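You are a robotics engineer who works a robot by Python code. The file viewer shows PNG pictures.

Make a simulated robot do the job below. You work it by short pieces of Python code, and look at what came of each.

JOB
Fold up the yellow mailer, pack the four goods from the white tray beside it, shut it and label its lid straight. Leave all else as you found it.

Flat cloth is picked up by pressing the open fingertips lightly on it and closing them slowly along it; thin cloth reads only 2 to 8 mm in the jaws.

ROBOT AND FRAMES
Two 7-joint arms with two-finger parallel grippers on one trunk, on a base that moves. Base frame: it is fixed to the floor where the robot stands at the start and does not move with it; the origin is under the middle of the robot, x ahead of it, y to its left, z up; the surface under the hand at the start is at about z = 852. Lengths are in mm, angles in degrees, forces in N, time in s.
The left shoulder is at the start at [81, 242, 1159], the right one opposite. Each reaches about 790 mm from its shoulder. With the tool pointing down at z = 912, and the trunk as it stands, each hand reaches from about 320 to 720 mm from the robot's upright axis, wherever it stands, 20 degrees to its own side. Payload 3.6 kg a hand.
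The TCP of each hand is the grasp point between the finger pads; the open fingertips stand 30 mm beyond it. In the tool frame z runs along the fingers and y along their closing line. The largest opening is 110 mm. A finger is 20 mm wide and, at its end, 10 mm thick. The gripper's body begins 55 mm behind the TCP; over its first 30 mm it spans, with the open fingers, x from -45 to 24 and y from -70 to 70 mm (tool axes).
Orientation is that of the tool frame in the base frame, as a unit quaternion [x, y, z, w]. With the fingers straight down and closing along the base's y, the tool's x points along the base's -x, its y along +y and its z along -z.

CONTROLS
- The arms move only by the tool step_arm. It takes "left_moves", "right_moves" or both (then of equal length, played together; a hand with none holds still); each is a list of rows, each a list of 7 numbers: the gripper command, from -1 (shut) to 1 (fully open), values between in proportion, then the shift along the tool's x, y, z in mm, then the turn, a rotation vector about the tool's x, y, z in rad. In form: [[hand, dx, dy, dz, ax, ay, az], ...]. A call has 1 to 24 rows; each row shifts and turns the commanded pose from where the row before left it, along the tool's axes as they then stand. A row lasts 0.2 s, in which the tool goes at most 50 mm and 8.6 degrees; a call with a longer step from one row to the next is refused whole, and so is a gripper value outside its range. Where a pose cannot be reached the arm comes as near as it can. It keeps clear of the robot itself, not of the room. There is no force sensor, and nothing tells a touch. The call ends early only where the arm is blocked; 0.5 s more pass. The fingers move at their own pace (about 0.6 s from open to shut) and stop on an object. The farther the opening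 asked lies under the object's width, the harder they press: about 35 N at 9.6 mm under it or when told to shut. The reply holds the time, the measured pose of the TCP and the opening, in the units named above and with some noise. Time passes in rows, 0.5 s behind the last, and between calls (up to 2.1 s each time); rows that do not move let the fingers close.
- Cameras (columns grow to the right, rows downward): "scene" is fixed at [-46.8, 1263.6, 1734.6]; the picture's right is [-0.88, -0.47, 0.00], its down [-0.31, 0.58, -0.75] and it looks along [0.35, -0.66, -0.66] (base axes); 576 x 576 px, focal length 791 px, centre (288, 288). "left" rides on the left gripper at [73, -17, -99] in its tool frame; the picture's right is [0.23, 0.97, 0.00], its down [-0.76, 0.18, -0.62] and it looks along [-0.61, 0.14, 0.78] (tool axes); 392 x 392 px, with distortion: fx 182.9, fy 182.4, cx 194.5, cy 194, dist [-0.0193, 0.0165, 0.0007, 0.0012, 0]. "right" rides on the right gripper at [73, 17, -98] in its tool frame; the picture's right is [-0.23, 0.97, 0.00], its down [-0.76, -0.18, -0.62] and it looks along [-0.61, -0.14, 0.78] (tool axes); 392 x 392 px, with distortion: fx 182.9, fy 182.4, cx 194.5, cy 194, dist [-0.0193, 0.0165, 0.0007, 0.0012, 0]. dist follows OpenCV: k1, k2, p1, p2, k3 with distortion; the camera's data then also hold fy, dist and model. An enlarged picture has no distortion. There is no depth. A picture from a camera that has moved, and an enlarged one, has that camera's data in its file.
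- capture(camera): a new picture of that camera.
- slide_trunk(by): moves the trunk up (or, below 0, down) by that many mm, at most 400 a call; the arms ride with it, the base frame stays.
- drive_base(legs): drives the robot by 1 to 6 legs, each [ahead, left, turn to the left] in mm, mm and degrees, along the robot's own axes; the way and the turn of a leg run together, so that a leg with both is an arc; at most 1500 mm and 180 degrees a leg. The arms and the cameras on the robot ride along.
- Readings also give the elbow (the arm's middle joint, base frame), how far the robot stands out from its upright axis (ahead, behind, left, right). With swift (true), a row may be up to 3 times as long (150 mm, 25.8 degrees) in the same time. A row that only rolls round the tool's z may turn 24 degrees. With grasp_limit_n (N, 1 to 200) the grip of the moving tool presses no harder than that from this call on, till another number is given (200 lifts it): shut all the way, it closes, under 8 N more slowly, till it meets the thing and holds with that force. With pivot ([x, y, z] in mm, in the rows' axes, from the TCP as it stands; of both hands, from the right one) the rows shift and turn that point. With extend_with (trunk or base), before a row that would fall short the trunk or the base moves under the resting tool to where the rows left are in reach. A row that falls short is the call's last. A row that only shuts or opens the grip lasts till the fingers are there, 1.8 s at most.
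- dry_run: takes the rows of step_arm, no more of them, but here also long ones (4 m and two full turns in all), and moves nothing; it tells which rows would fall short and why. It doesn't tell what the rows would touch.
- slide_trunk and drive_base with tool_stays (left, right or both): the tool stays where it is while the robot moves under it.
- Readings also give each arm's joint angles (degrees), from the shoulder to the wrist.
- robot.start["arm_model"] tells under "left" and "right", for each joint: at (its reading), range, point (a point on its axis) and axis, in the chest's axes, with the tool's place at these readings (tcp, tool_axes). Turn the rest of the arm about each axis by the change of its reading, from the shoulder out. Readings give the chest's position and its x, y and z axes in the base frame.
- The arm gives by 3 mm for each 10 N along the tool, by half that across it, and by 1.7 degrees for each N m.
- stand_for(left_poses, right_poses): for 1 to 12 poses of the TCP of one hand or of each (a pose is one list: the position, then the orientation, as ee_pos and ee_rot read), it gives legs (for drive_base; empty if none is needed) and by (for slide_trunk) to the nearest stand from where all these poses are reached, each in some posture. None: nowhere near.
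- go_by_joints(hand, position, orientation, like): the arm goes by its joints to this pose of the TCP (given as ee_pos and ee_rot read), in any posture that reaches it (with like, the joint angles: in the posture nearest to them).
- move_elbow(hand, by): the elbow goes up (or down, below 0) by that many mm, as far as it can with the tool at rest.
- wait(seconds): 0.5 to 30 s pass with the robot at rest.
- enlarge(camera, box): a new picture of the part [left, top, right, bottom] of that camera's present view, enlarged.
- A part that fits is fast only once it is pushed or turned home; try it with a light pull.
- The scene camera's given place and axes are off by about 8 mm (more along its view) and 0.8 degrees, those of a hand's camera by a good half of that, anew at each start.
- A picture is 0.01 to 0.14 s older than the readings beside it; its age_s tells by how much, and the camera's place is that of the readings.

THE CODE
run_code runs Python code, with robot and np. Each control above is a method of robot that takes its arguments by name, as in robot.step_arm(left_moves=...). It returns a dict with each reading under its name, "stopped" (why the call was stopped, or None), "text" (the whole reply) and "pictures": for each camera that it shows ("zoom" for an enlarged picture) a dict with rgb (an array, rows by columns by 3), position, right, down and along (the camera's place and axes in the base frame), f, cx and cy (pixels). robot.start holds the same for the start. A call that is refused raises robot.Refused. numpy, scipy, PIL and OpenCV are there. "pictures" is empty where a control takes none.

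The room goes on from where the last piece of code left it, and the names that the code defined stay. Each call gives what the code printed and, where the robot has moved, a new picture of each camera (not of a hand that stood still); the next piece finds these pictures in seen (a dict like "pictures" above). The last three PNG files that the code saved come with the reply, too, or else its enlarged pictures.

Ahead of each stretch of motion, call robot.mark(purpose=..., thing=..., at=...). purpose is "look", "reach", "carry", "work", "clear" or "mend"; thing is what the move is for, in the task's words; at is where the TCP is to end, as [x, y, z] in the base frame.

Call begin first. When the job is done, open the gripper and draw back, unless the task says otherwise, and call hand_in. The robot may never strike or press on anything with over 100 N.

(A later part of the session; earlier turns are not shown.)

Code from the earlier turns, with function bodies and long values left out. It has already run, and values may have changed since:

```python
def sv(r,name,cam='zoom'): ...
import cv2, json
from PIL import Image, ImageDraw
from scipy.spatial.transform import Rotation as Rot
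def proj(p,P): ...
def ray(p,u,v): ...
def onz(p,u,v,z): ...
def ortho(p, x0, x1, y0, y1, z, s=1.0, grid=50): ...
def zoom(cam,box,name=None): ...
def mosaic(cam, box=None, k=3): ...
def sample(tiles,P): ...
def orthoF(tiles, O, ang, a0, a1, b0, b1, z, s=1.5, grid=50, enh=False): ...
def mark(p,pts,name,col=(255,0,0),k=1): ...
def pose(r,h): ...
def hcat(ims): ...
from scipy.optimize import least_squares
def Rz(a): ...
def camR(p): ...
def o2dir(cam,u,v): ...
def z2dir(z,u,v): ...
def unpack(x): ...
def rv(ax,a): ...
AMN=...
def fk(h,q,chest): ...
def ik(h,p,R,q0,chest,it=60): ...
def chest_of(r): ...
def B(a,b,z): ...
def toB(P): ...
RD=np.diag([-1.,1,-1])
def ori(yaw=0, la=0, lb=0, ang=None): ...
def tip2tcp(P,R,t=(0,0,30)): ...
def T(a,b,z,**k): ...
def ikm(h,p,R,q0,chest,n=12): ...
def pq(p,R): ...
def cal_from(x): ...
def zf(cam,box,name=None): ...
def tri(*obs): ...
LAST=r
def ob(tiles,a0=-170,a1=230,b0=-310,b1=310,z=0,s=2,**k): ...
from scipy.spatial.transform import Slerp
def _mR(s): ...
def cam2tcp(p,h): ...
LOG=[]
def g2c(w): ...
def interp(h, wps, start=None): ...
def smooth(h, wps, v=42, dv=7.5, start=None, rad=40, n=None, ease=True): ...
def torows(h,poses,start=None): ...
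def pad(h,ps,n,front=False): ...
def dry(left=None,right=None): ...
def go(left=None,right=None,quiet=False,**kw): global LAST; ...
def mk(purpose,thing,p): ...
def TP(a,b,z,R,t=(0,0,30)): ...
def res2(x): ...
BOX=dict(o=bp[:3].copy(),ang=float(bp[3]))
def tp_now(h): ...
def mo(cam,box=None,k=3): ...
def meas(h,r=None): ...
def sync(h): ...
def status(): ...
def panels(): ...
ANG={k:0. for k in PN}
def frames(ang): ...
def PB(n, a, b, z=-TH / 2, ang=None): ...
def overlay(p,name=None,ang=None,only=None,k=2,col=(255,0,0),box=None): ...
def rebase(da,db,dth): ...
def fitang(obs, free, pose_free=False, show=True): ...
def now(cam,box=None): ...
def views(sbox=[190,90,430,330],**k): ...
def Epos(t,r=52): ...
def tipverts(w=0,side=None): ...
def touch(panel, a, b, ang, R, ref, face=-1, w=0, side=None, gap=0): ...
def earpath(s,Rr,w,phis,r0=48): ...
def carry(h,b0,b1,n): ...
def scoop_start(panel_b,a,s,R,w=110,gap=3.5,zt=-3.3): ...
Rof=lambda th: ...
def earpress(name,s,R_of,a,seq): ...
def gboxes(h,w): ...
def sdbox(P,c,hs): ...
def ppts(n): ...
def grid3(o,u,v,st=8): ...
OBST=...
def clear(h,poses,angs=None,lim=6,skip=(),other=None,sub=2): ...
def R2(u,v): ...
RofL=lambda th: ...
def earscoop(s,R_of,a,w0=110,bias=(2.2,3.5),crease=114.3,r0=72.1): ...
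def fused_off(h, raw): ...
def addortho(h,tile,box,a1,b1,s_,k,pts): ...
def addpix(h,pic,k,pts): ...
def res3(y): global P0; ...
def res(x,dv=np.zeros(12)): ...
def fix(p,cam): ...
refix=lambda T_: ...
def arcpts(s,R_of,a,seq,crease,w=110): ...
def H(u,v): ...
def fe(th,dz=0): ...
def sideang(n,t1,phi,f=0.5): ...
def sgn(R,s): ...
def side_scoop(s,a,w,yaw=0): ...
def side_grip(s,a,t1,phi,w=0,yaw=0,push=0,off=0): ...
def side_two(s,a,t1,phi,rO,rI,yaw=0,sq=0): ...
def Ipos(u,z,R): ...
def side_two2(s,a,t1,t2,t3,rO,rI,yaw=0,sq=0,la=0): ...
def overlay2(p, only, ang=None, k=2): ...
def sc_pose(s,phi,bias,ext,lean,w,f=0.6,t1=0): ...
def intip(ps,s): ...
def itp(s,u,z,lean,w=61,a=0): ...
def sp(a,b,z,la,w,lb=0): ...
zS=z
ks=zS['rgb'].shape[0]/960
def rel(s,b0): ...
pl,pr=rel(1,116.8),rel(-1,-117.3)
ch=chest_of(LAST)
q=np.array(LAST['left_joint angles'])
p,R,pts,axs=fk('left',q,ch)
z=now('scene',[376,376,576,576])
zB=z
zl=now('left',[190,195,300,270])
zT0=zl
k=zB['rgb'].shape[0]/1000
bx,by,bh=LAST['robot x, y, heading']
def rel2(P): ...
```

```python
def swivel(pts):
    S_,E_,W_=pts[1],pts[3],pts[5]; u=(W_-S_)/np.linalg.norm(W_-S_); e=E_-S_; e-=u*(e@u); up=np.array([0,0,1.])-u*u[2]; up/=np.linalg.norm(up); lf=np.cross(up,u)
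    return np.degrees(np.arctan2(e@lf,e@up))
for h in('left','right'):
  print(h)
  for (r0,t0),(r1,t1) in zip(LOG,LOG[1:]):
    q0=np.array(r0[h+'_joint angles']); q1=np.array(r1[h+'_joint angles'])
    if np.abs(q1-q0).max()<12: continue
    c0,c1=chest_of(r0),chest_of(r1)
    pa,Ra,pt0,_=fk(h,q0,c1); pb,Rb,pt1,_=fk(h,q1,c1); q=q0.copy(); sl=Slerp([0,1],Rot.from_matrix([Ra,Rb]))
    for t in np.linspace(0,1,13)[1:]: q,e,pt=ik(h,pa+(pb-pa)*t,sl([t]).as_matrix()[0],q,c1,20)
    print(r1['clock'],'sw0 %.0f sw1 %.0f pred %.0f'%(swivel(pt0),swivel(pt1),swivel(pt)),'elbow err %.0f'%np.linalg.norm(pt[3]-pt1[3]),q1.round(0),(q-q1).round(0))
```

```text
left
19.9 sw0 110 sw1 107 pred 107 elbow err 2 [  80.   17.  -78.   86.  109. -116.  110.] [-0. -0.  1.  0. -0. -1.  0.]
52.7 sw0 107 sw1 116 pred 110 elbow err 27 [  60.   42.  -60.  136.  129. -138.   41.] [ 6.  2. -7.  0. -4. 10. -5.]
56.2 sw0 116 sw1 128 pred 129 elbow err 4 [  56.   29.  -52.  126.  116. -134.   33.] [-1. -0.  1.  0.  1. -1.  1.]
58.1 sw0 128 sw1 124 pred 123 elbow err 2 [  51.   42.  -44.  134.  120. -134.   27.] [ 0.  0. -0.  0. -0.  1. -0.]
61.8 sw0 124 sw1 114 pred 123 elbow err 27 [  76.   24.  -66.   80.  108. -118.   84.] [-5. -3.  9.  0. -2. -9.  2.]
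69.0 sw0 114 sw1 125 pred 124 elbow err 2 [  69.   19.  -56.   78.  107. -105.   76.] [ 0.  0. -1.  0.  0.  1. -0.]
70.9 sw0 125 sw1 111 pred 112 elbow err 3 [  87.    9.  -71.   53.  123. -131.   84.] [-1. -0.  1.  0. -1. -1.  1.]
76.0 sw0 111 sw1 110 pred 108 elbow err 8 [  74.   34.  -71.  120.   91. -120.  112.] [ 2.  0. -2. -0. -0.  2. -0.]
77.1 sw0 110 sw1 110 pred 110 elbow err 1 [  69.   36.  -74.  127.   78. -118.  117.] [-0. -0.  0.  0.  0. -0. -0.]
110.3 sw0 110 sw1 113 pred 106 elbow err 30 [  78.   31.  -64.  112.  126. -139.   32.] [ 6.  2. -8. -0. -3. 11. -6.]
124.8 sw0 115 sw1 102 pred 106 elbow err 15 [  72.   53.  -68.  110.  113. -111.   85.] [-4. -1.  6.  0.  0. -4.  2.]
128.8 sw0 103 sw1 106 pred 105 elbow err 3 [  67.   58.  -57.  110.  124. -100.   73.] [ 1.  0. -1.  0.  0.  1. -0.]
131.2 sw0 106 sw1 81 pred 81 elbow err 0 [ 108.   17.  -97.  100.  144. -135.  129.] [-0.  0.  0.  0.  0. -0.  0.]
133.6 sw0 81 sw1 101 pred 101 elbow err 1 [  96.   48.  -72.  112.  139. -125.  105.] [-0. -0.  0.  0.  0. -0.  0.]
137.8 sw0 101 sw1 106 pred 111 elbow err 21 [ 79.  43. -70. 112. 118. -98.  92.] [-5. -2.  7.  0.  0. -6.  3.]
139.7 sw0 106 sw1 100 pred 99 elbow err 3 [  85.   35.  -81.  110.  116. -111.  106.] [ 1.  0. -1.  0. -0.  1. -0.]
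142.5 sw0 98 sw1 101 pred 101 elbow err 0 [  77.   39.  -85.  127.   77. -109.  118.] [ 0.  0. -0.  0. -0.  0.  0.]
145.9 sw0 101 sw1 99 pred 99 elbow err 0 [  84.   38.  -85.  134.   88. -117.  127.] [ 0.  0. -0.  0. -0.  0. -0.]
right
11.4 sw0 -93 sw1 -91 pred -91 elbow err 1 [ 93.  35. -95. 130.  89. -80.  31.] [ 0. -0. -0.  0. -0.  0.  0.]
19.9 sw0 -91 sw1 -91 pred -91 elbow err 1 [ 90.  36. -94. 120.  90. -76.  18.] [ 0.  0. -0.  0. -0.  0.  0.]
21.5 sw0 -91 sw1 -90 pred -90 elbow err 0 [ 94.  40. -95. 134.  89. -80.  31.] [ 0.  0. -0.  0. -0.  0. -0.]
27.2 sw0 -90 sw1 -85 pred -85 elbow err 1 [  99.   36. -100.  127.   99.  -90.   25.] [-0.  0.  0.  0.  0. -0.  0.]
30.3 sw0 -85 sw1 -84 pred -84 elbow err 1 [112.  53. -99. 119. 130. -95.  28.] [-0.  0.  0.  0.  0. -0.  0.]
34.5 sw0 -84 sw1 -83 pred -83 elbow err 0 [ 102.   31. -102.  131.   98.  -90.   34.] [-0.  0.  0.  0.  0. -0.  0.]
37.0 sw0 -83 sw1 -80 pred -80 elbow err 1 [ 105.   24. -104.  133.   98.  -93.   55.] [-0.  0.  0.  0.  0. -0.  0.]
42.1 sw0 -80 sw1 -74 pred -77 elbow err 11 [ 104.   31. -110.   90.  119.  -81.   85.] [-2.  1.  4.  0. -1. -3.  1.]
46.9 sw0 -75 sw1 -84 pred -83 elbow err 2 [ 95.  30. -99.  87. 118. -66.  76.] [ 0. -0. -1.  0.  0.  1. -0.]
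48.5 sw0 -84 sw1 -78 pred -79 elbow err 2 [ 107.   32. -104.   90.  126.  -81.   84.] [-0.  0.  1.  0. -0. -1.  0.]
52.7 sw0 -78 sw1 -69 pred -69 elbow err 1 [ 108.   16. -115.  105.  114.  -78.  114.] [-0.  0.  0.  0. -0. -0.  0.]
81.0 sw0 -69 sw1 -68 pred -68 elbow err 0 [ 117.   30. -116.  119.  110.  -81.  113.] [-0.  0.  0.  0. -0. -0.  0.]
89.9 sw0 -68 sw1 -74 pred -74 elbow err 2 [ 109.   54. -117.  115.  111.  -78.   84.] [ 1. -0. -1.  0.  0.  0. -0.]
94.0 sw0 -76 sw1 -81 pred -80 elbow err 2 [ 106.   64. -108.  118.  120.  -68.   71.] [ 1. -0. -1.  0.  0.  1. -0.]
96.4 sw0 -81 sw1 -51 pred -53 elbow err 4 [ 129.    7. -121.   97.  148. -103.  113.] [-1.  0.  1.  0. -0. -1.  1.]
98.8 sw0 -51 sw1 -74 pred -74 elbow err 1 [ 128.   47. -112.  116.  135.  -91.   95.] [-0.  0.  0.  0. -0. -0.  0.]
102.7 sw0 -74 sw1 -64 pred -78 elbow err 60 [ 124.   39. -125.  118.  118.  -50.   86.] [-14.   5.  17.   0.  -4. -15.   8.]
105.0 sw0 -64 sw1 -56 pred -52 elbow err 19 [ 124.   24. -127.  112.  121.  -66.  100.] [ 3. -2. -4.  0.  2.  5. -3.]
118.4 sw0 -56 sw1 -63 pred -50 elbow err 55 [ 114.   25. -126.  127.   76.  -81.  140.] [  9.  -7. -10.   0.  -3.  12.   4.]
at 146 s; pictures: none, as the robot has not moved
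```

```python
CH0=chest_of(LAST); _b=LAST['robot x, y, heading']
CREL=(Rz(-_b[2])@(CH0[0]-np.array([_b[0],_b[1],0])),Rz(-_b[2])@CH0[1]); print(CREL[0])
def chest_at(cx,cy,hd,dz=0): return (np.array([cx,cy,dz])+Rz(hd)@CREL[0],Rz(hd)@CREL[1])
# wedge behind the board (narrower than the board)
OBST['boardb']=np.array([(599+(548-599)*t-0.06*(y-615),y,851+(1090-851)*t) for t in np.linspace(0,1,14) for y in np.linspace(612,850,14)])
def lidpts(ang=None):
    Fm=frames(ANG if ang is None else ang)
    return np.vstack([BOX['o']+(ppts(n)[::3]@Fm[n][0].T+Fm[n][1])@Rz(BOX['ang']).T for n in('lid','flap','dustL','dustR','cherryL','cherryR')])
def segd(P,A_,B_):
    d=B_-A_; t=np.clip((P-A_)@d/(d@d),0,1); return np.linalg.norm(P-A_-t[:,None]*d,axis=1).min()
def armclear(pts,tcp,obs):
    W_=pts[5]; hand=W_+(tcp-W_)*(85/190)
    return {n:round(min(segd(P,pts[1],pts[3])-62,segd(P,pts[3],W_)-52,segd(P,W_,hand)-52),0) for n,P in obs.items()}
def ik_sw(h,p,R,sw,ch,q0=None):
    # posture with a given swivel (0 = elbow straight up)
    m=AMN[h]; best=None
    for q_ in ([q0] if q0 is not None else [])+[[130,30,-120,100,150,-90,100],[100,90,-100,80,150,-90,0],[60,110,-60,80,150,-80,0],[150,60,-130,80,120,-70,-60]]:
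        def f(q):
            p1,R1,pts,_=fk(h,q,ch); return np.r_[(p1-p)/10,np.degrees(Rot.from_matrix(R1@R.T).as_rotvec())/3,(swivel(pts)-sw)/10]
        s_=least_squares(f,np.clip(q_,m['rg'][:,0]+4,m['rg'][:,1]-4),bounds=(m['rg'][:,0]+3,m['rg'][:,1]-3),max_nfev=40)
        if best is None or s_.cost<best.cost: best=s_
        if s_.cost<1e-3: break
    return best.x,best.cost,fk(h,best.x,ch)[2]
ANG.update(back=84,lid=-3,front=86.5)
OBS={'board':OBST['board'],'lid':lidpts()}
print(len(OBS['board']),len(OBS['lid']))
import time; t0=time.time()
for st in [(45,500,-50),(55,420,-35),(70,520,-20),(40,560,-60),(45,430,-55)]:
    ch=chest_at(*st); print(st,'shoulder',fk('left',[0]*7,ch)[2][1].round(0))
    for P,yw in [((780,605,885),0),((775,725,885),0),((700,710,885),0),((425,160,890),11),((425,280,890),11)]:
        R=Rz(yw)@RD; q,c,pts=ik_sw('left',np.array(P,float),R,20,ch); print('  ',P,'cost %.2f'%c,q.round(0),pts[3].round(0),armclear(pts,np.array(P),OBS))
print(time.time()-t0)
```

```text
[  60.93   -1.79 1161.9 ]
936 1230
(45, 500, -50) shoulder [ 279.  594. 1159.]
   (780, 605, 885) cost 0.03 [-33. 124. -18.  77. 161. -52.  33.] [ 567.  661. 1263.] {'board': np.float64(68.0), 'lid': np.float64(186.0)}
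   (775, 725, 885) cost 0.08 [-15. 115. -37.  73. 161. -54.  20.] [ 546.  728. 1254.] {'board': np.float64(57.0), 'lid': np.float64(210.0)}
   (700, 710, 885) cost 0.00 [ -3. 123. -52.  96. 153. -39.  23.] [ 521.  733. 1302.] {'board': np.float64(42.0), 'lid': np.float64(218.0)}
   (425, 160, 890) cost 0.92 [ 126.    3. -144.   90.  142.  -52.  132.] [ 465.  370. 1275.] {'board': np.float64(153.0), 'lid': np.float64(43.0)}
   (425, 280, 890) cost 2.33 [ 131.   19. -144.  119.  115.  -49.  153.] [ 520.  445. 1294.] {'board': np.float64(121.0), 'lid': np.float64(8.0)}
(55, 420, -35) shoulder [ 257.  571. 1159.]
   (780, 605, 885) cost 5.77 [ 118.   60. -144.   62.  140.  -76.   46.] [ 545.  691. 1191.] {'board': np.float64(14.0), 'lid': np.float64(185.0)}
   (775, 725, 885) cost 6.45 [ 116.   69. -144.   49.  146.  -82.   29.] [ 527.  730. 1172.] {'board': np.float64(-5.0), 'lid': np.float64(201.0)}
   (700, 710, 885) cost 0.00 [-25. 126. -27.  88. 158. -44.  18.] [ 504.  716. 1288.] {'board': np.float64(32.0), 'lid': np.float64(215.0)}
   (425, 160, 890) cost 0.17 [ 131.  -11. -144.   94.  147.  -44.  123.] [ 439.  354. 1294.] {'board': np.float64(185.0), 'lid': np.float64(53.0)}
   (425, 280, 890) cost 0.96 [ 134.    7. -144.  121.  116.  -40.  145.] [ 490.  433. 1316.] {'board': np.float64(153.0), 'lid': np.float64(24.0)}
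(70, 520, -20) shoulder [ 226.  718. 1159.]
   (780, 605, 885) cost 1.94 [ 109.   22. -144.   46.  157.  -76.   50.] [ 538.  713. 1184.] {'board': np.float64(7.0), 'lid': np.float64(237.0)}
   (775, 725, 885) cost 2.89 [ 112.   37. -144.   54.  150.  -74.   42.] [ 528.  797. 1193.] {'board': np.float64(12.0), 'lid': np.float64(306.0)}
   (700, 710, 885) cost 5.06 [ 122.   47. -144.   83.  132.  -68.   60.] [ 504.  849. 1222.] {'board': np.float64(11.0), 'lid': np.float64(303.0)}
   (425, 160, 890) cost 20.69 [ 108.  -20. -117.   65.  129.  -67.  128.] [ 449.  499. 1185.] {'board': np.float64(74.0), 'lid': np.float64(15.0)}
   (425, 280, 890) cost 1.07 [ 126.  -20. -134.   85.  146.  -52.  121.] [ 433.  510. 1267.] {'board': np.float64(130.0), 'lid': np.float64(28.0)}
(40, 560, -60) shoulder [ 287.  612. 1159.]
   (780, 605, 885) cost 0.01 [-21. 120. -32.  79. 161. -50.  35.] [ 575.  669. 1269.] {'board': np.float64(75.0), 'lid': np.float64(196.0)}
   (775, 725, 885) cost 0.03 [  3. 115. -59.  77. 161. -52.  21.] [ 555.  737. 1263.] {'board': np.float64(65.0), 'lid': np.float64(219.0)}
   (700, 710, 885) cost 0.00 [ 11. 123. -67.  99. 150. -37.  27.] [ 530.  743. 1307.] {'board': np.float64(47.0), 'lid': np.float64(226.0)}
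   (425, 160, 890) cost 1.56 [ 123.   11. -144.   86.  141.  -57.  135.] [ 473.  380. 1260.] {'board': np.float64(138.0), 'lid': np.float64(35.0)}
   (425, 280, 890) cost 3.43 [ 129.   28. -144.  115.  116.  -54.  155.] [ 532.  456. 1277.] {'board': np.float64(102.0), 'lid': np.float64(-0.0)}
(45, 430, -55) shoulder [ 287.  503. 1159.]
   (780, 605, 885) cost 0.04 [-10. 116. -44.  76. 161. -52.  23.] [ 558.  622. 1261.] {'board': np.float64(62.0), 'lid': np.float64(132.0)}
   (775, 725, 885) cost 0.27 [ 18. 109. -71.  64. 161. -60.  11.] [ 534.  680. 1233.] {'board': np.float64(38.0), 'lid': np.float64(150.0)}
   (700, 710, 885) cost 0.00 [ 21. 120. -81.  89. 158. -44.   9.] [ 506.  685. 1289.] {'board': np.float64(33.0), 'lid': np.float64(162.0)}
   (425, 160, 890) cost 2.39 [ 130.   20. -144.  113.  120.  -51.  151.] [ 518.  335. 1287.] {'board': np.float64(158.0), 'lid': np.float64(25.0)}
   (425, 280, 890) cost 6.21 [ 130.   42. -144.  136.  100.  -63.  169.] [ 574.  433. 1262.] {'board': np.float64(93.0), 'lid': np.float64(-21.0)}
3.481558084487915
at 146 s; pictures: none, as the robot has not moved
```

```python
RG=AMN['left']['rg']
def ik_flip(p,R,sw,ch,q0):
    lo=RG[:,0]+3; hi=RG[:,1]-3; lo=lo.copy(); lo[1]=92
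    def f(q):
        p1,R1,pts,_=fk('left',q,ch); return np.r_[(p1-p)/10,np.degrees(Rot.from_matrix(R1@R.T).as_rotvec())/3,(swivel(pts)-sw)/30]
    s_=least_squares(f,np.clip(q0,lo+1,hi-1),bounds=(lo,hi),max_nfev=25); return s_.x,np.abs(s_.fun[:6]).max(),fk('left',s_.x,ch)[2]
def best_sw(P,R,ch):
    best=None; q=np.array([0,120,-50,85,150,-50,110.])
    for sw in (10,20,30,40,50):
        q,e,pts=ik_flip(np.array(P,float),R,sw,ch,q)
        c=min(armclear(pts,np.array(P),OBS).values()); m=min((q-RG[:,0]).min(),(RG[:,1]-q).min(),q[1]-92)
        sc=min(c,m*4) if e<0.1 else -100
        if best is None or sc>best[0]: best=(sc,round(swivel(pts)),c,round(m),q.round(0))
    return best
TG=[((785,605,885),Rz(90)@RD),((775,725,885),Rz(90)@RD),((700,705,885),Rz(90)@RD),(B(0,-50,35),ori(la=-10)),(B(0,50,35),ori(la=-10))]
t0=time.time()
for st in [(50,560,-70,0),(57,560,-85,0),(57,620,-85,0),(57,620,-100,0),(57,560,-100,0),(57,620,-85,80),(57,680,-95,0)]:
    ch=chest_at(*st); print(st,'shoulder',fk('left',[0]*7,ch)[2][1].round(0))
    for P,R in TG: print('  ',np.round(P),best_sw(P,R,ch))
print(time.time()-t0)
```

```text
(50, 560, -70, 0) shoulder [ 302.  568. 1159.]
   [785 605 885] (np.float64(57.0), 40, np.float64(57.0), 20, array([ 35., 112., -74.,  82., 140., -59., 136.]))
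   [775 725 885] (np.float64(46.35614745373687), 30, np.float64(58.0), 12, array([ 45., 118., -97.,  77., 152., -55., 112.]))
   [700 705 885] (np.float64(47.0), 20, np.float64(47.0), 14, array([ 33., 127., -94., 100., 150., -37., 112.]))
   [435. 169. 890.] (-100, 61, np.float64(-17.0), 3, array([-63., 144.,  52., 103., 114., -79., 166.]))
   [416. 267. 890.] (-100, 47, np.float64(7.0), 3, array([-47., 144.,  31., 124., 109., -61., 169.]))
(57, 560, -85, 0) shoulder [ 303.  502. 1159.]
   [785 605 885] (np.float64(53.0), 40, np.float64(53.0), 21, array([  66.,  126., -109.,   79.,  142.,  -60.,  127.]))
   [775 725 885] (np.float64(31.0), 40, np.float64(31.0), 13, array([  76.,  134., -121.,   69.,  147.,  -65.,  110.]))
   [700 705 885] (np.float64(36.734915440899954), 20, np.float64(38.0), 9, array([  55.,  138., -123.,   94.,  155.,  -41.,  100.]))
   [435. 169. 890.] (np.float64(22.00425174883503), 40, np.float64(35.0), 6, array([-40., 139.,  17., 117., 112., -57., 166.]))
   [416. 267. 890.] (-100, 29, np.float64(44.0), 3, array([-29., 144.,   0., 135., 102., -41., 169.]))
(57, 620, -85, 0) shoulder [ 303.  562. 1159.]
   [785 605 885] (np.float64(58.0), 40, np.float64(58.0), 24, array([  59.,  122., -102.,   82.,  140.,  -59.,  135.]))
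   [775 725 885] (np.float64(45.355081862858015), 30, np.float64(58.0), 11, array([  63.,  129., -117.,   77.,  153.,  -55.,  112.]))
   [700 705 885] (np.float64(46.0), 20, np.float64(46.0), 12, array([  49.,  135., -115.,  100.,  150.,  -37.,  111.]))
   [435. 169. 890.] (np.float64(13.662951872521035), 40, np.float64(36.0), 3, array([-47., 144.,  23., 103., 122., -60., 158.]))
   [416. 267. 890.] (-100, 33, np.float64(42.0), 3, array([-35., 144.,  10., 126., 109., -48., 169.]))
(57, 620, -100, 0) shoulder [ 279.  501. 1159.]
   [785 605 885] (np.float64(39.0), 40, np.float64(39.0), 11, array([  76.,  136., -122.,   71.,  146.,  -64.,  124.]))
   [775 725 885] (np.float64(14.081462348629202), 40, np.float64(17.0), 4, array([  83.,  143., -129.,   59.,  151.,  -69.,  107.]))
   [700 705 885] (-100, 17, np.float64(33.0), 3, array([  62.,  144., -137.,   87.,  161.,  -43.,   98.]))
   [435. 169. 890.] (np.float64(49.31061095645589), 30, np.float64(59.0), 12, array([-27., 135.,  -7., 116., 115., -46., 157.]))
   [416. 267. 890.] (-100, 17, np.float64(56.0), 3, array([-21., 144., -22., 135.,  97., -29., 169.]))
(57, 560, -100, 0) shoulder [ 279.  441. 1159.]
   [785 605 885] (np.float64(27.0), 40, np.float64(27.0), 8, array([  80.,  139., -126.,   65.,  149.,  -66.,  115.]))
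   [775 725 885] (np.float64(2.0), 35, np.float64(2.0), 3, array([  88.,  142., -138.,   45.,  161.,  -74.,   96.]))
   [700 705 885] (-100, 15, np.float64(27.0), 3, array([  67.,  144., -143.,   79.,  161.,  -47.,   94.]))
   [435. 169. 890.] (np.float64(24.053018333789623), 20, np.float64(59.0), 6, array([-22., 141., -19., 128., 103., -33., 164.]))
   [416. 267. 890.] (-100, 12, np.float64(51.0), 3, array([-19., 144., -30., 141.,  91., -24., 169.]))
(57, 620, -85, 80) shoulder [ 303.  562. 1239.]
   [785 605 885] (np.float64(83.0), 40, np.float64(83.0), 22, array([  76.,  114., -120.,   75.,  134.,  -52.,  134.]))
   [775 725 885] (np.float64(64.0), 40, np.float64(64.0), 17, array([  86.,  125., -130.,   70.,  138.,  -55.,  117.]))
   [700 705 885] (np.float64(59.0), 20, np.float64(59.0), 19, array([  62.,  126., -128.,   94.,  141.,  -30.,  114.]))
   [435. 169. 890.] (np.float64(12.00000000109037), 40, np.float64(44.0), 3, array([-61., 144.,  27.,  97., 111., -54., 161.]))
   [416. 267. 890.] (-100, 31, np.float64(44.0), 3, array([-52., 144.,  13., 117., 101., -42., 169.]))
(57, 680, -95, 0) shoulder [ 289.  581. 1159.]
   [785 605 885] (np.float64(54.0), 40, np.float64(54.0), 21, array([  67.,  126., -110.,   78.,  143.,  -61.,  136.]))
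   [775 725 885] (np.float64(39.98737374889322), 30, np.float64(53.0), 10, array([  68.,  134., -124.,   74.,  154.,  -57.,  113.]))
   [700 705 885] (np.float64(32.246215148122474), 20, np.float64(44.0), 8, array([  54.,  139., -123.,   98.,  152.,  -38.,  112.]))
   [435. 169. 890.] (np.float64(39.0), 40, np.float64(39.0), 12, array([-44., 135.,  17.,  97., 125., -61., 153.]))
   [416. 267. 890.] (np.float64(23.636231682888933), 30, np.float64(55.0), 6, array([-31., 140.,  -0., 122., 110., -46., 166.]))
4.7670207023620605
at 146 s; pictures: none, as the robot has not moved
```

```python
OBS={'board':OBST['board'][::2],'lid':lidpts()[::2]}
def simpath(h,poses,q,ch,obs=OBS,full=False):
    rg=AMN[h]['rg']; out=[]
    for ps in poses:
        q,e,pts=ik(h,ps[0],ps[1],q,ch,12); c=armclear(pts,ps[0],obs); m=np.minimum(q-rg[:,0],rg[:,1]-q)
        out.append((e,min(c.values()),m.min(),int(m.argmin())+1,q.copy(),pts[3].copy(),c))
    return out
def trip(Pt,Rt,Pb,Rb,via=(545,470,1165),v=70,dv=14):
    sl=Slerp([0,1],Rot.from_matrix([Rt,Rb])); Rm=lambda t: sl([t]).as_matrix()[0]
    Pt=np.array(Pt,float); Pb=np.array(Pb,float)
    w=[(Pt+[0,0,60],Rt,50),((Pt[0]-25,(Pt[1]*2+via[1])/3,1080),Rm(.15),50),(via,Rm(.5),50),((Pb[0]-10,Pb[1]+50,1060),Rm(.9),50),(Pb+[0,0,80],Rb,50),(Pb,Rb,50)]
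    return smooth('left',w,v=v,dv=dv,start=(Pt,Rt,50),rad=50,ease=False)
GD=[(785,605,885),(775,725,885),(700,705,890),(700,590,890)]; BX=[B(0,-50,35),B(0,50,35),B(0,50,50),B(0,-50,50)]
def baseX(cy,hd):
    pts=np.array([(197,120),(190,200),(160,222),(98,234),(-131,177),(-281,30)]); pts=np.vstack([pts,pts*[1,-1]])@Rz(hd)[:2,:2].T
    return min(302+0.075*(cy+py-112)-px for px,py in pts)-28
def evalstand(cy,hd,dz,sw0,la=-12,show=False):
    ch=chest_at(baseX(cy,hd),cy,hd,dz); Rt=Rz(90)@RD; Rb=ori(la=la)
    q,c,pts=ik_sw('left',np.array(GD[0],float),Rt,sw0,ch,[70,75,-115,75,140,-55,130]); ps=[]
    if c>0.3: return None
    for i in range(4):
        ps+=trip(GD[i],Rt,BX[i],Rb)
        if i<3: ps+=trip(GD[i+1],Rt,BX[i],Rb)[::-1][1:]+[(np.array(GD[i+1],float),Rt,50)]
    o=simpath('left',ps,q,ch)
    if show:
        for p_,o_ in zip(ps,o): print(p_[0].round(0),'e %.1f'%o_[0],o_[4].round(0),o_[5].round(0),o_[6])
    k=np.argmin([a[2] for a in o])
    return round(max(a[0] for a in o),1),min(a[6]['board'] for a in o),min(a[6]['lid'] for a in o),round(o[k][2]),o[k][3],q.round(0)
t0=time.time()
for dz in (110,170):
  for cy,hd in [(480,-45),(540,-45),(480,-60),(540,-60),(600,-60),(600,-75)]:
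    for sw0 in (30,50):
        print(cy,hd,dz,sw0,round(baseX(cy,hd)),evalstand(cy,hd,dz,sw0))
print(time.time()-t0)
```

```text
480 -45 110 30 26 (np.float64(134.7), np.float64(29.0), np.float64(3.0), 2, 3, array([  98.,   60., -144.,   48.,  150.,  -60.,  124.]))
480 -45 110 50 26 (np.float64(134.7), np.float64(29.0), np.float64(3.0), 2, 3, array([  91.,   64., -126.,   51.,  136.,  -64.,  131.]))
540 -45 110 30 31 None
540 -45 110 50 31 (np.float64(192.3), np.float64(36.0), np.float64(-16.0), 2, 3, array([  94.,   58., -129.,   52.,  135.,  -64.,  138.]))
480 -60 110 30 27 (np.float64(62.4), np.float64(48.0), np.float64(15.0), 2, 2, array([-53.,  99.,   1.,  59., 151., -52., 117.]))
480 -60 110 50 27 (np.float64(62.4), np.float64(48.0), np.float64(15.0), 2, 2, array([ 40.,  88., -74.,  59., 132., -61., 128.]))
540 -60 110 30 32 (np.float64(95.5), np.float64(59.0), np.float64(7.0), 2, 2, array([-58., 105.,   7.,  63., 149., -49., 125.]))
540 -60 110 50 32 (np.float64(95.5), np.float64(59.0), np.float64(7.0), 2, 7, array([  96.,   84., -130.,   63.,  130.,  -60.,  137.]))
600 -60 110 30 36 None
600 -60 110 50 36 (np.float64(132.2), np.float64(52.0), np.float64(-3.0), 2, 7, array([  99.,   77., -134.,   64.,  129.,  -60.,  144.]))
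600 -75 110 30 47 (np.float64(50.0), np.float64(70.0), np.float64(27.0), 2, 2, array([ 32.,  99., -84.,  71., 144., -45., 128.]))
600 -75 110 50 47 (np.float64(50.0), np.float64(70.0), np.float64(27.0), 2, 7, array([  93.,  102., -128.,   71.,  125.,  -57.,  141.]))
480 -45 170 30 26 (np.float64(169.9), np.float64(43.0), np.float64(-12.0), 2, 3, array([  81.,   53., -138.,   34.,  159.,  -58.,  116.]))
480 -45 170 50 26 (np.float64(169.9), np.float64(43.0), np.float64(-12.0), 2, 3, array([  73.,   56., -112.,   34.,  139.,  -63.,  123.]))
540 -45 170 30 31 (np.float64(11.1), np.float64(61.0), np.float64(32.0), 2, 3, array([  85.,   47., -141.,   36.,  158.,  -57.,  123.]))
540 -45 170 50 31 (np.float64(11.1), np.float64(61.0), np.float64(32.0), 2, 3, array([  78.,   51., -117.,   36.,  138.,  -63.,  130.]))
480 -60 170 30 27 (np.float64(101.2), np.float64(57.0), np.float64(22.0), 2, 7, array([  69.,   77., -123.,   46.,  153.,  -51.,  112.]))
480 -60 170 50 27 (np.float64(101.2), np.float64(57.0), np.float64(22.0), 2, 2, array([ 34.,  78., -70.,  46., 133., -59., 121.]))
540 -60 170 30 32 (np.float64(132.2), np.float64(58.0), np.float64(14.0), 2, 7, array([  83.,   73., -137.,   51.,  150.,  -48.,  121.]))
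540 -60 170 50 32 (np.float64(132.2), np.float64(58.0), np.float64(14.0), 2, 7, array([ 55.,  76., -92.,  51., 130., -57., 131.]))
600 -60 170 30 36 (np.float64(168.1), np.float64(72.0), np.float64(-12.0), 2, 3, array([  89.,   66., -143.,   52.,  150.,  -48.,  128.]))
600 -60 170 50 36 (np.float64(168.1), np.float64(72.0), np.float64(-12.0), 2, 7, array([  69.,   71., -107.,   52.,  129.,  -57.,  138.]))
600 -75 170 30 47 (np.float64(89.9), np.float64(79.0), np.float64(31.0), 2, 5, array([-16.,  88., -38.,  60., 144., -43., 124.]))
600 -75 170 50 47 (np.float64(89.9), np.float64(79.0), np.float64(31.0), 2, 1, array([-40.,  78.,   4.,  60., 124., -54., 136.]))
6.039764404296875
at 146 s; pictures: none, as the robot has not moved
```

```python
def evalstand(cy,hd,dz,sw0,la=-12,show=False,ybox=0,yt=90,q0=[30,100,-84,71,144,-45,128],via=(545,470,1150),nt=4):
    ch=chest_at(baseX(cy,hd),cy,hd,dz); Rt=Rz(yt)@RD; Rb=ori(la=la,yaw=ybox); q0=np.array(q0,float); q0[6]+=yt-90
    q,c,pts=ik_sw('left',np.array(GD[0],float),Rt,sw0,ch,q0); ps=[]
    if c>0.3: return None
    for i in range(nt):
        ps+=trip(GD[i],Rt,BX[i],Rb,via)
        if i<nt-1: ps+=trip(GD[i+1],Rt,BX[i],Rb,via)[::-1][1:]+[(np.array(GD[i+1],float),Rt,50)]
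    o=simpath('left',ps,q,ch)
    if show:
        for p_,o_ in zip(ps,o): print(p_[0].round(0),'e %.1f'%o_[0],o_[4].round(0),o_[5].round(0),[int(v) for v in o_[6].values()])
    k=np.argmin([a[2] for a in o])
    return float(round(max(a[0] for a in o),1)),int(min(a[6]['board'] for a in o)),int(min(a[6]['lid'] for a in o)),round(o[k][2]),o[k][3],q.round(0)
print(evalstand(600,-75,110,30,show=True,nt=2))
for dz in (40,110):
  for cy,hd in [(660,-75),(720,-75),(660,-90),(720,-90),(780,-90),(720,-105),(780,-105)]:
    for sw0 in (30,50):
        print(cy,hd,dz,sw0,round(baseX(cy,hd)),evalstand(cy,hd,dz,sw0))
```

```text
[782. 600. 950.] e 0.2 [ 33. 108. -80.  79. 142. -51. 134.] [ 588.  689. 1335.] [140, 231]
[ 773.  583. 1012.] e 0.2 [ 33. 116. -73.  87. 140. -58. 137.] [ 572.  698. 1376.] [168, 241]
[ 753.  561. 1067.] e 0.1 [ 32. 123. -66.  94. 140. -63. 139.] [ 553.  703. 1411.] [157, 241]
[ 708.  538. 1097.] e 0.1 [ 32. 130. -61. 107. 137. -63. 142.] [ 530.  706. 1444.] [126, 196]
[ 649.  514. 1116.] e 0.1 [ 31. 136. -55. 120. 134. -62. 147.] [ 508.  704. 1471.] [96, 144]
[ 591.  489. 1135.] e 0.2 [ 29. 141. -46. 131. 134. -62. 151.] [ 488.  698. 1493.] [93, 105]
[ 543.  454. 1141.] e 0.2 [ 24. 142. -33. 137. 133. -62. 157.] [ 488.  671. 1504.] [111, 72]
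[ 512.  401. 1125.] e 0.0 [  9. 140. -16. 137. 130. -60. 165.] [ 509.  610. 1501.] [138, 37]
[ 485.  345. 1105.] e 0.0 [ -8. 141.   1. 132. 128. -59. 169.] [ 517.  538. 1489.] [179, 26]
[ 458.  288. 1085.] e 0.0 [-23. 145.  14. 124. 127. -60. 169.] [ 510.  471. 1471.] [230, 47]
[ 435.  234. 1060.] e 2.0 [-39. 145.  29. 114. 125. -68. 170.] [ 517.  423. 1424.] [221, 74]
[ 430.  194. 1015.] e 0.1 [-55. 145.  41. 104. 119. -75. 170.] [ 523.  388. 1364.] [198, 82]
[434. 173. 955.] e 13.4 [-64. 145.  43.  98. 110. -69. 164.] [ 526.  376. 1323.] [178, 56]
[435. 169. 890.] e 50.0 [-64. 145.  34. 100. 101. -51. 161.] [ 528.  378. 1319.] [175, 28]
[434. 173. 959.] e 11.6 [-64. 145.  44.  98. 111. -70. 164.] [ 525.  376. 1323.] [179, 58]
[ 429.  198. 1021.] e 0.0 [-53. 145.  41. 105. 120. -75. 170.] [ 523.  391. 1370.] [200, 82]
[ 437.  242. 1065.] e 2.0 [-36. 145.  27. 116. 126. -67. 170.] [ 516.  430. 1433.] [224, 70]
[ 464.  300. 1089.] e 0.1 [-20. 145.  11. 126. 128. -59. 169.] [ 509.  483. 1478.] [219, 41]
[ 492.  360. 1111.] e 0.0 [ -4. 138.  -2. 133. 128. -62. 170.] [ 524.  561. 1486.] [167, 25]
[ 521.  419. 1132.] e 0.0 [ 17. 135. -21. 138. 130. -67. 167.] [ 518.  646. 1485.] [128, 48]
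[ 556.  474. 1142.] e 0.0 [ 33. 138. -40. 137. 132. -70. 161.] [ 497.  709. 1479.] [102, 87]
[ 605.  519. 1130.] e 0.0 [ 41. 138. -55. 130. 130. -69. 153.] [ 491.  740. 1463.] [86, 127]
[ 656.  562. 1112.] e 0.0 [ 45. 137. -66. 120. 130. -68. 146.] [ 495.  755. 1445.] [97, 178]
[ 708.  605. 1094.] e 0.2 [ 49. 133. -75. 108. 133. -68. 139.] [ 507.  762. 1424.] [129, 237]
[ 747.  646. 1064.] e 0.1 [ 52. 128. -83.  95. 135. -67. 134.] [ 523.  764. 1397.] [155, 247]
[ 763.  683. 1011.] e 0.1 [ 58. 123. -96.  87. 135. -61. 128.] [ 537.  766. 1365.] [155, 247]
[772. 715. 951.] e 0.0 [  65.  117. -110.   77.  139.  -55.  122.] [ 554.  760. 1326.] [125, 244]
[775. 725. 885.] e 0.0 [  76.  108. -130.   67.  147.  -47.  112.] [ 573.  739. 1281.] [94, 235]
[772. 715. 952.] e 0.0 [  65.  117. -110.   77.  139.  -55.  122.] [ 554.  760. 1326.] [125, 244]
[ 763.  683. 1011.] e 0.0 [ 58. 123. -95.  87. 136. -61. 128.] [ 538.  765. 1365.] [155, 247]
[ 747.  646. 1065.] e 0.2 [ 52. 128. -83.  95. 135. -67. 134.] [ 523.  764. 1397.] [155, 247]
[ 707.  605. 1095.] e 0.1 [ 49. 133. -75. 108. 133. -68. 139.] [ 507.  762. 1425.] [128, 236]
[ 656.  562. 1112.] e 0.1 [ 45. 137. -66. 121. 130. -68. 146.] [ 495.  754. 1447.] [97, 177]
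[ 604.  519. 1130.] e 0.0 [ 41. 138. -54. 131. 130. -69. 153.] [ 491.  739. 1464.] [86, 126]
[ 553.  475. 1141.] e 0.0 [ 34. 137. -40. 138. 131. -70. 162.] [ 498.  711. 1476.] [102, 86]
[ 508.  429. 1126.] e 0.0 [ 19. 134. -21. 141. 127. -68. 170.] [ 522.  653. 1479.] [122, 47]
[ 465.  382. 1098.] e 0.1 [ -4. 145.  -4. 141. 122. -51. 170.] [ 498.  546. 1508.] [157, 36]
[ 424.  335. 1068.] e 12.3 [-21. 145.  11. 135. 121. -54. 170.] [ 509.  482. 1478.] [201, 60]
[ 410.  296. 1022.] e 16.9 [-37. 145.  22. 126. 115. -57. 170.] [ 519.  428. 1427.] [222, 73]
[415. 272. 959.] e 15.7 [-53. 145.  28. 117. 106. -58. 170.] [ 526.  392. 1365.] [197, 63]
[416. 267. 890.] e 23.0 [-64. 145.  29. 111.  97. -53. 170.] [ 530.  379. 1318.] [174, 27]
(50.0, 86, 25, 2, 2, array([ 32.,  99., -84.,  71., 144., -45., 128.]))
660 -75 40 30 52 (48.3, 53, 1, 2, 2, array([  6., 109., -56.,  80., 147., -49., 137.]))
660 -75 40 50 52 (48.3, 53, 1, 2, 7, array([ 48., 104., -80.,  80., 129., -62., 151.]))
720 -75 40 30 56 (86.8, 71, -7, 2, 2, array([-14., 110., -34.,  78., 147., -50., 144.]))
720 -75 40 50 56 (86.8, 71, -7, 2, 7, array([ 15., 101., -46.,  78., 130., -63., 157.]))
660 -90 40 30 74 (91.8, -56, 25, 2, 2, array([  56.,  120., -110.,   83.,  144.,  -47.,  131.]))
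660 -90 40 50 74 (91.8, -56, 25, 2, 2, array([  79.,  124., -113.,   83.,  127.,  -61.,  145.]))
720 -90 40 30 78 (43.1, 22, 25, 2, 2, array([ 46., 115., -98.,  84., 143., -47., 139.]))
720 -90 40 50 78 (43.1, 22, 25, 2, 7, array([  74.,  118., -108.,   84.,  126.,  -61.,  153.]))
780 -90 40 30 83 (40.0, 75, 21, 2, 2, array([ 30., 111., -81.,  83., 144., -47., 146.]))
780 -90 40 50 83 (40.0, 75, 21, 2, 2, array([ 66., 111., -99.,  83., 127., -61., 160.]))
720 -105 40 30 107 (142.0, -58, 25, 2, 2, array([  69.,  132., -125.,   85.,  143.,  -46.,  132.]))
720 -105 40 50 107 (142.0, -58, 25, 2, 2, array([  84.,  139., -120.,   85.,  126.,  -61.,  146.]))
780 -105 40 30 112 (190.3, 34, 25, 2, 7, array([  63.,  126., -118.,   86.,  142.,  -46.,  140.]))
780 -105 40 50 112 (190.3, 34, 25, 2, 7, array([  82.,  133., -117.,   86.,  126.,  -60.,  154.]))
660 -75 110 30 52 (83.0, 75, 17, 2, 2, array([-13.,  99., -39.,  72., 143., -45., 136.]))
660 -75 110 50 52 (83.0, 75, 17, 2, 7, array([  83.,   96., -118.,   72.,  124.,  -57.,  148.]))
720 -75 110 30 56 (119.6, 75, 7, 2, 2, array([-44., 104.,  -8.,  70., 144., -45., 142.]))
720 -75 110 50 56 (176.9, 68, 7, 2, 7, array([-48.,  92.,  13.,  70., 125., -57., 154.]))
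660 -90 110 30 74 (53.8, 18, 25, 2, 7, array([  74.,  112., -128.,   75.,  140.,  -43.,  130.]))
660 -90 110 50 74 (53.8, 18, 25, 2, 7, array([  95.,  120., -130.,   75.,  122.,  -56.,  143.]))
720 -90 110 30 78 (40.7, 75, 25, 2, 7, array([  62.,  106., -115.,   77.,  139.,  -42.,  138.]))
720 -90 110 50 78 (40.7, 75, 25, 2, 7, array([  93.,  113., -128.,   77.,  121.,  -55.,  151.]))
780 -90 110 30 83 (75.0, 75, 25, 2, 2, array([ 39., 101., -92.,  75., 140., -43., 145.]))
780 -90 110 50 83 (75.0, 75, 25, 2, 2, array([  90.,  105., -126.,   75.,  122.,  -56.,  157.]))
720 -105 110 30 107 (127.1, 64, 25, 2, 2, array([  83.,  126., -138.,   77.,  139.,  -42.,  131.]))
720 -105 110 50 107 (127.1, 64, 25, 2, 2, array([  96.,  135., -132.,   77.,  121.,  -55.,  144.]))
780 -105 110 30 112 (91.7, 75, 25, 2, 2, array([  79.,  120., -134.,   78.,  138.,  -41.,  139.]))
780 -105 110 50 112 (91.7, 75, 25, 2, 2, array([  95.,  128., -131.,   78.,  120.,  -55.,  152.]))
at 146 s; pictures: none, as the robot has not moved
```

```python
Rl=ori(yaw=0,la=-28); Rl2=Rz(8)@ori(la=-26)
pl=smooth('left',[(TP(-12,112,95,Rl),Rl,60),(TP(-5,125,165,Rl2),Rl2,108)],v=35)
pr=smooth('right',[(TP(-12,-112,95,Rl),Rl,44),(TP(-15,-125,125,Rl),Rl,44)],n=len(pl))
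clear('left',pl,other=pr); clear('right',pr)
if dry(pl,pr):
    mk('clear','mailer',pl[-1][0]); go(left=pl,right=pr)
    im=now('left'); Image.fromarray(im['rgb']).resize((784,784),Image.BICUBIC).save('a.png')
    print(proj(im,np.array([[630,515,865],[870,515,865],[870,800,865],[630,800,865.]])))
```

```text
left close: {}
right close: {}
dry 5 every row is in reach
left tip(box) [ -4.47 124.61 166.12] err(box) [ 0.57 -0.45  1.13] rot [ 0.24  0.11 -0.23] w 107.9 q [105.6, 37.6, -82.9, 130.7, 116.6, -122.0, 137.4] elbow [226.2, 582.7, 1187.9]
right tip(box) [ -17.3  -125.02  123.85] err(box) [-2.21 -0.01 -1.11] rot [ 0.04  0.19 -0.11] w 43.4 q [132.3, 29.7, -118.2, 137.5, 97.9, -84.4, 136.9] elbow [400.2, -176.8, 1301.1]
[[214.65 184.3 ]
 [175.37 209.75]
 [235.74 227.46]
 [286.63 212.92]]
at 147 s; pictures: scene, right, left, a.png
```

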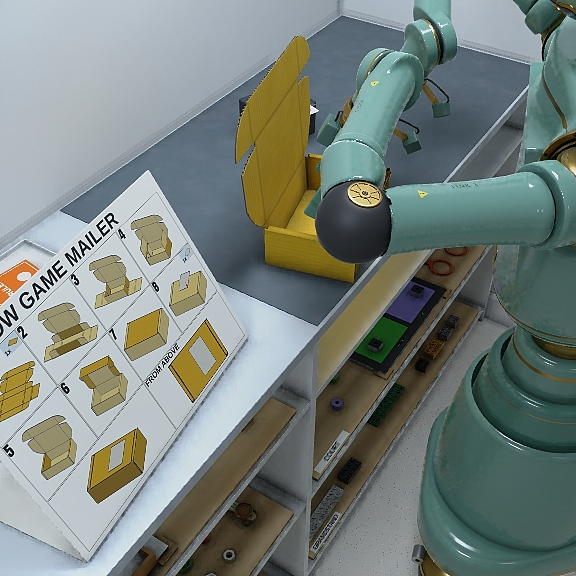

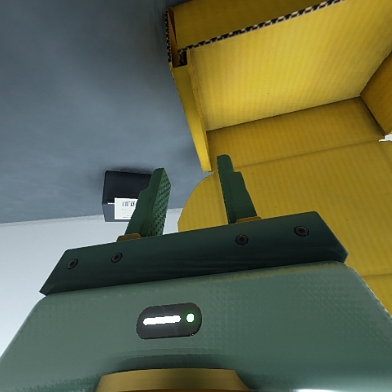

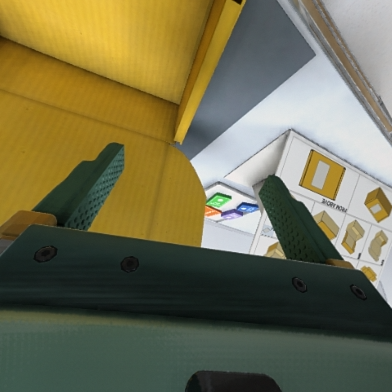

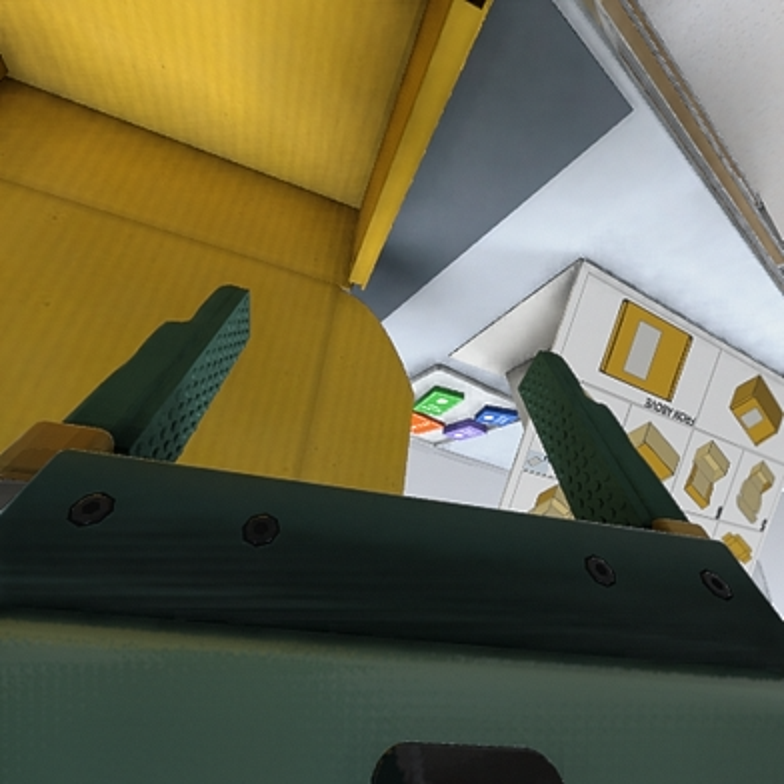

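```python
zT=now('left',[198,172,264,238]); Image.fromarray(zT['rgb']).resize((1176,1176),Image.BICUBIC).save('a.png')
zF=now('left',[285,140,365,220]); Image.fromarray(zF['rgb']).resize((980,980),Image.BICUBIC).save('b.png')
```

```text
at 147 s; pictures: a.png, b.png
```

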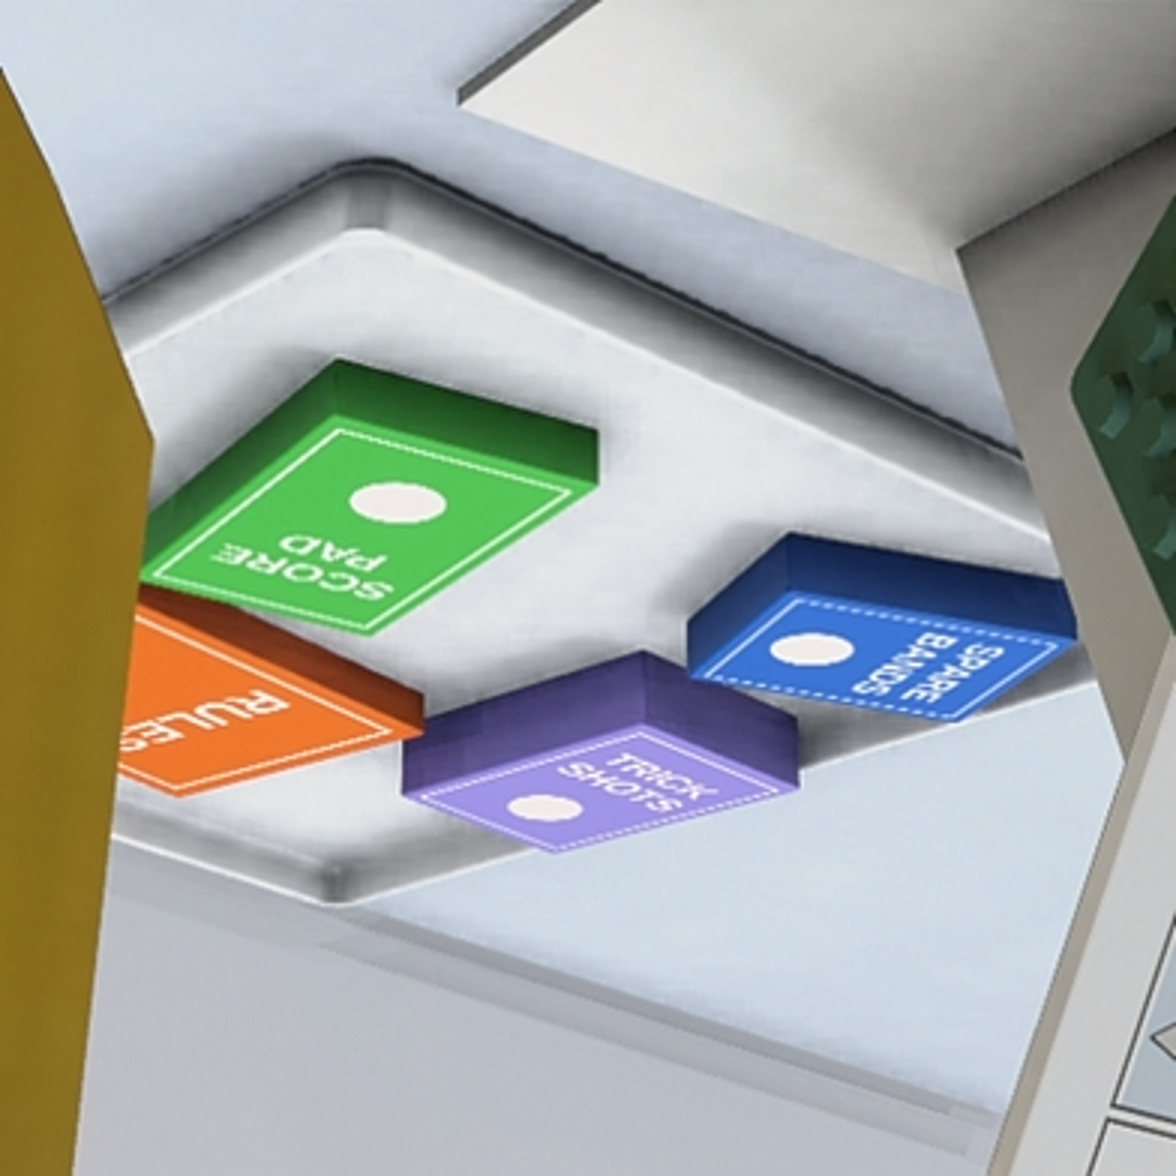

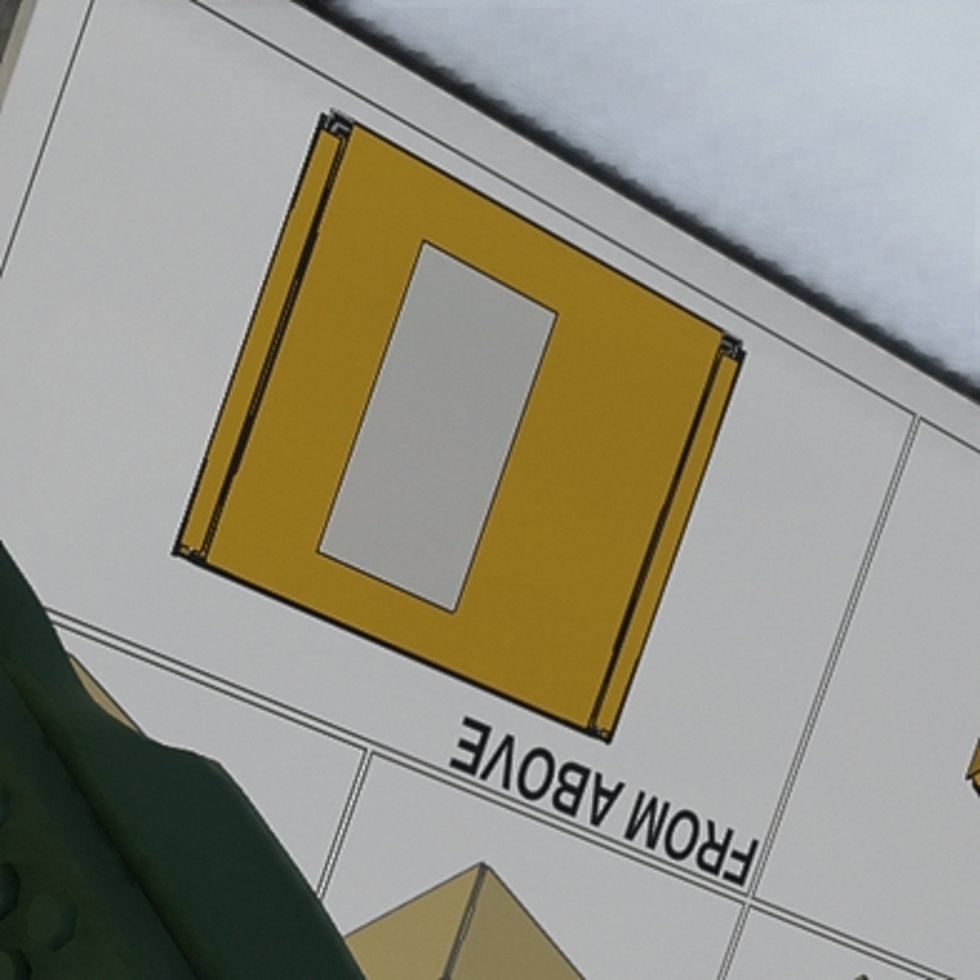

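```python
def corners(g):
    cx,cy,yaw,Lx,Ly,Hh=g[:6]; z0=g[6] if len(g)>6 else ZT
    return {(i,j,k):np.array([cx,cy,z0])+Rz(yaw)@np.array([i*Lx/2,j*Ly/2,k*Hh]) for i in(-1,1) for j in(-1,1) for k in(0,1)}
ZT=853.5
def fitbox(obs,g0,fixdim=False):
    def f(g):
        C=corners(g); r=[]
        for p,c,u,v in obs: r.extend(np.cross(C[c]-p['position'],ray(p,u,v)))
        return np.r_[r,1e-3*(g-g0), (g[3:6]-np.array(g0[3:6]))*(3 if fixdim else 0)]
    s_=least_squares(f,np.array(g0,float)); print(s_.x.round(1),'res',np.abs(s_.fun).max().round(1)); return s_.x
t=lambda c,u,v:(zT,c,u/3,v/3); t0_=lambda c,u,v:(zT0,c,u*392/960,v*392/960); ts=lambda c,u,v:(zS,c,u*ks,v*ks)
G={}
G['green']=fitbox([t((-1,-1,0),338,358),t((-1,1,0),597,430),t((-1,-1,1),334,412),t((-1,1,1),599,484),t((1,1,1),369,636),t((1,-1,1),138,580)],[700,580,0,70,45,12])
G['blue']=fitbox([t((-1,-1,0),792,532),t((1,-1,0),688,622),t((-1,-1,1),789,591),t((1,-1,1),689,681),t((1,1,1),958,722),t((-1,1,1),1078,638)],[700,700,0,45,70,15])
G['purple']=fitbox([t((-1,-1,0),643,651),t((-1,1,0),797,715),t((-1,-1,1),644,724),t((-1,1,1),799,786),t((1,1,1),556,853),t((1,-1,1),403,795)],[780,700,0,70,45,20])
G['orange']=fitbox([t((-1,1,0),423,693),t((-1,1,1),424,738),t((1,1,1),180,797),ts((1,-1,1),257,446),t0_((1,-1,1),170,523),t0_((1,-1,0),170,499),t0_((-1,-1,0),295,478),t0_((-1,-1,1),295,500)],[790,600,0,60,90,12])
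for nm,u,v,z_ in [('rim near',362,228,866),('rim far',330,903,866),('rim near edge',1040,538,866),('rim left edge',1095,680,866),('base near',365,158,851),('board foot',458,90,851),('wedge foot',957,248,856)]: print(nm,onz(zT,u/3,v/3,z_).round(0))
# label in the board's top view
src=np.float32([[322,112],[746,350],[611,743],[172,553]]); dst=np.float32([[-80,-123],[-80,123],[77.5,123],[77.5,-123]])
Hm=cv2.getPerspectiveTransform(src,dst); LB=cv2.perspectiveTransform(np.float32([[[424,240],[558,314],[455,612],[317,551]]]),Hm)[0]; print(LB.round(1),LB.mean(0))
```

```text
[715.1 591.8   9.7  80.3  48.5  10. ] res 0.5
[692.4 693.4  19.9  45.6  53.7  11.4] res 0.4
[773.8 697.4  -6.   65.6  44.6  15. ] res 0.2
[809.5 607.8 -12.2  68.3  98.1   9.3] res 0.9
rim near [625. 525. 866.]
rim far [879. 708. 866.]
rim near edge [635. 673. 866.]
rim left edge [671. 725. 866.]
base near [629. 528. 851.]
board foot [606. 527. 851.]
wedge foot [588. 605. 856.]
[[-58.2 -57.7]
 [-57.8  18.7]
 [ 56.3  18.2]
 [ 56.6 -58.1]] [ -0.74 -19.71]
at 147 s; pictures: none, as the robot has not moved
```

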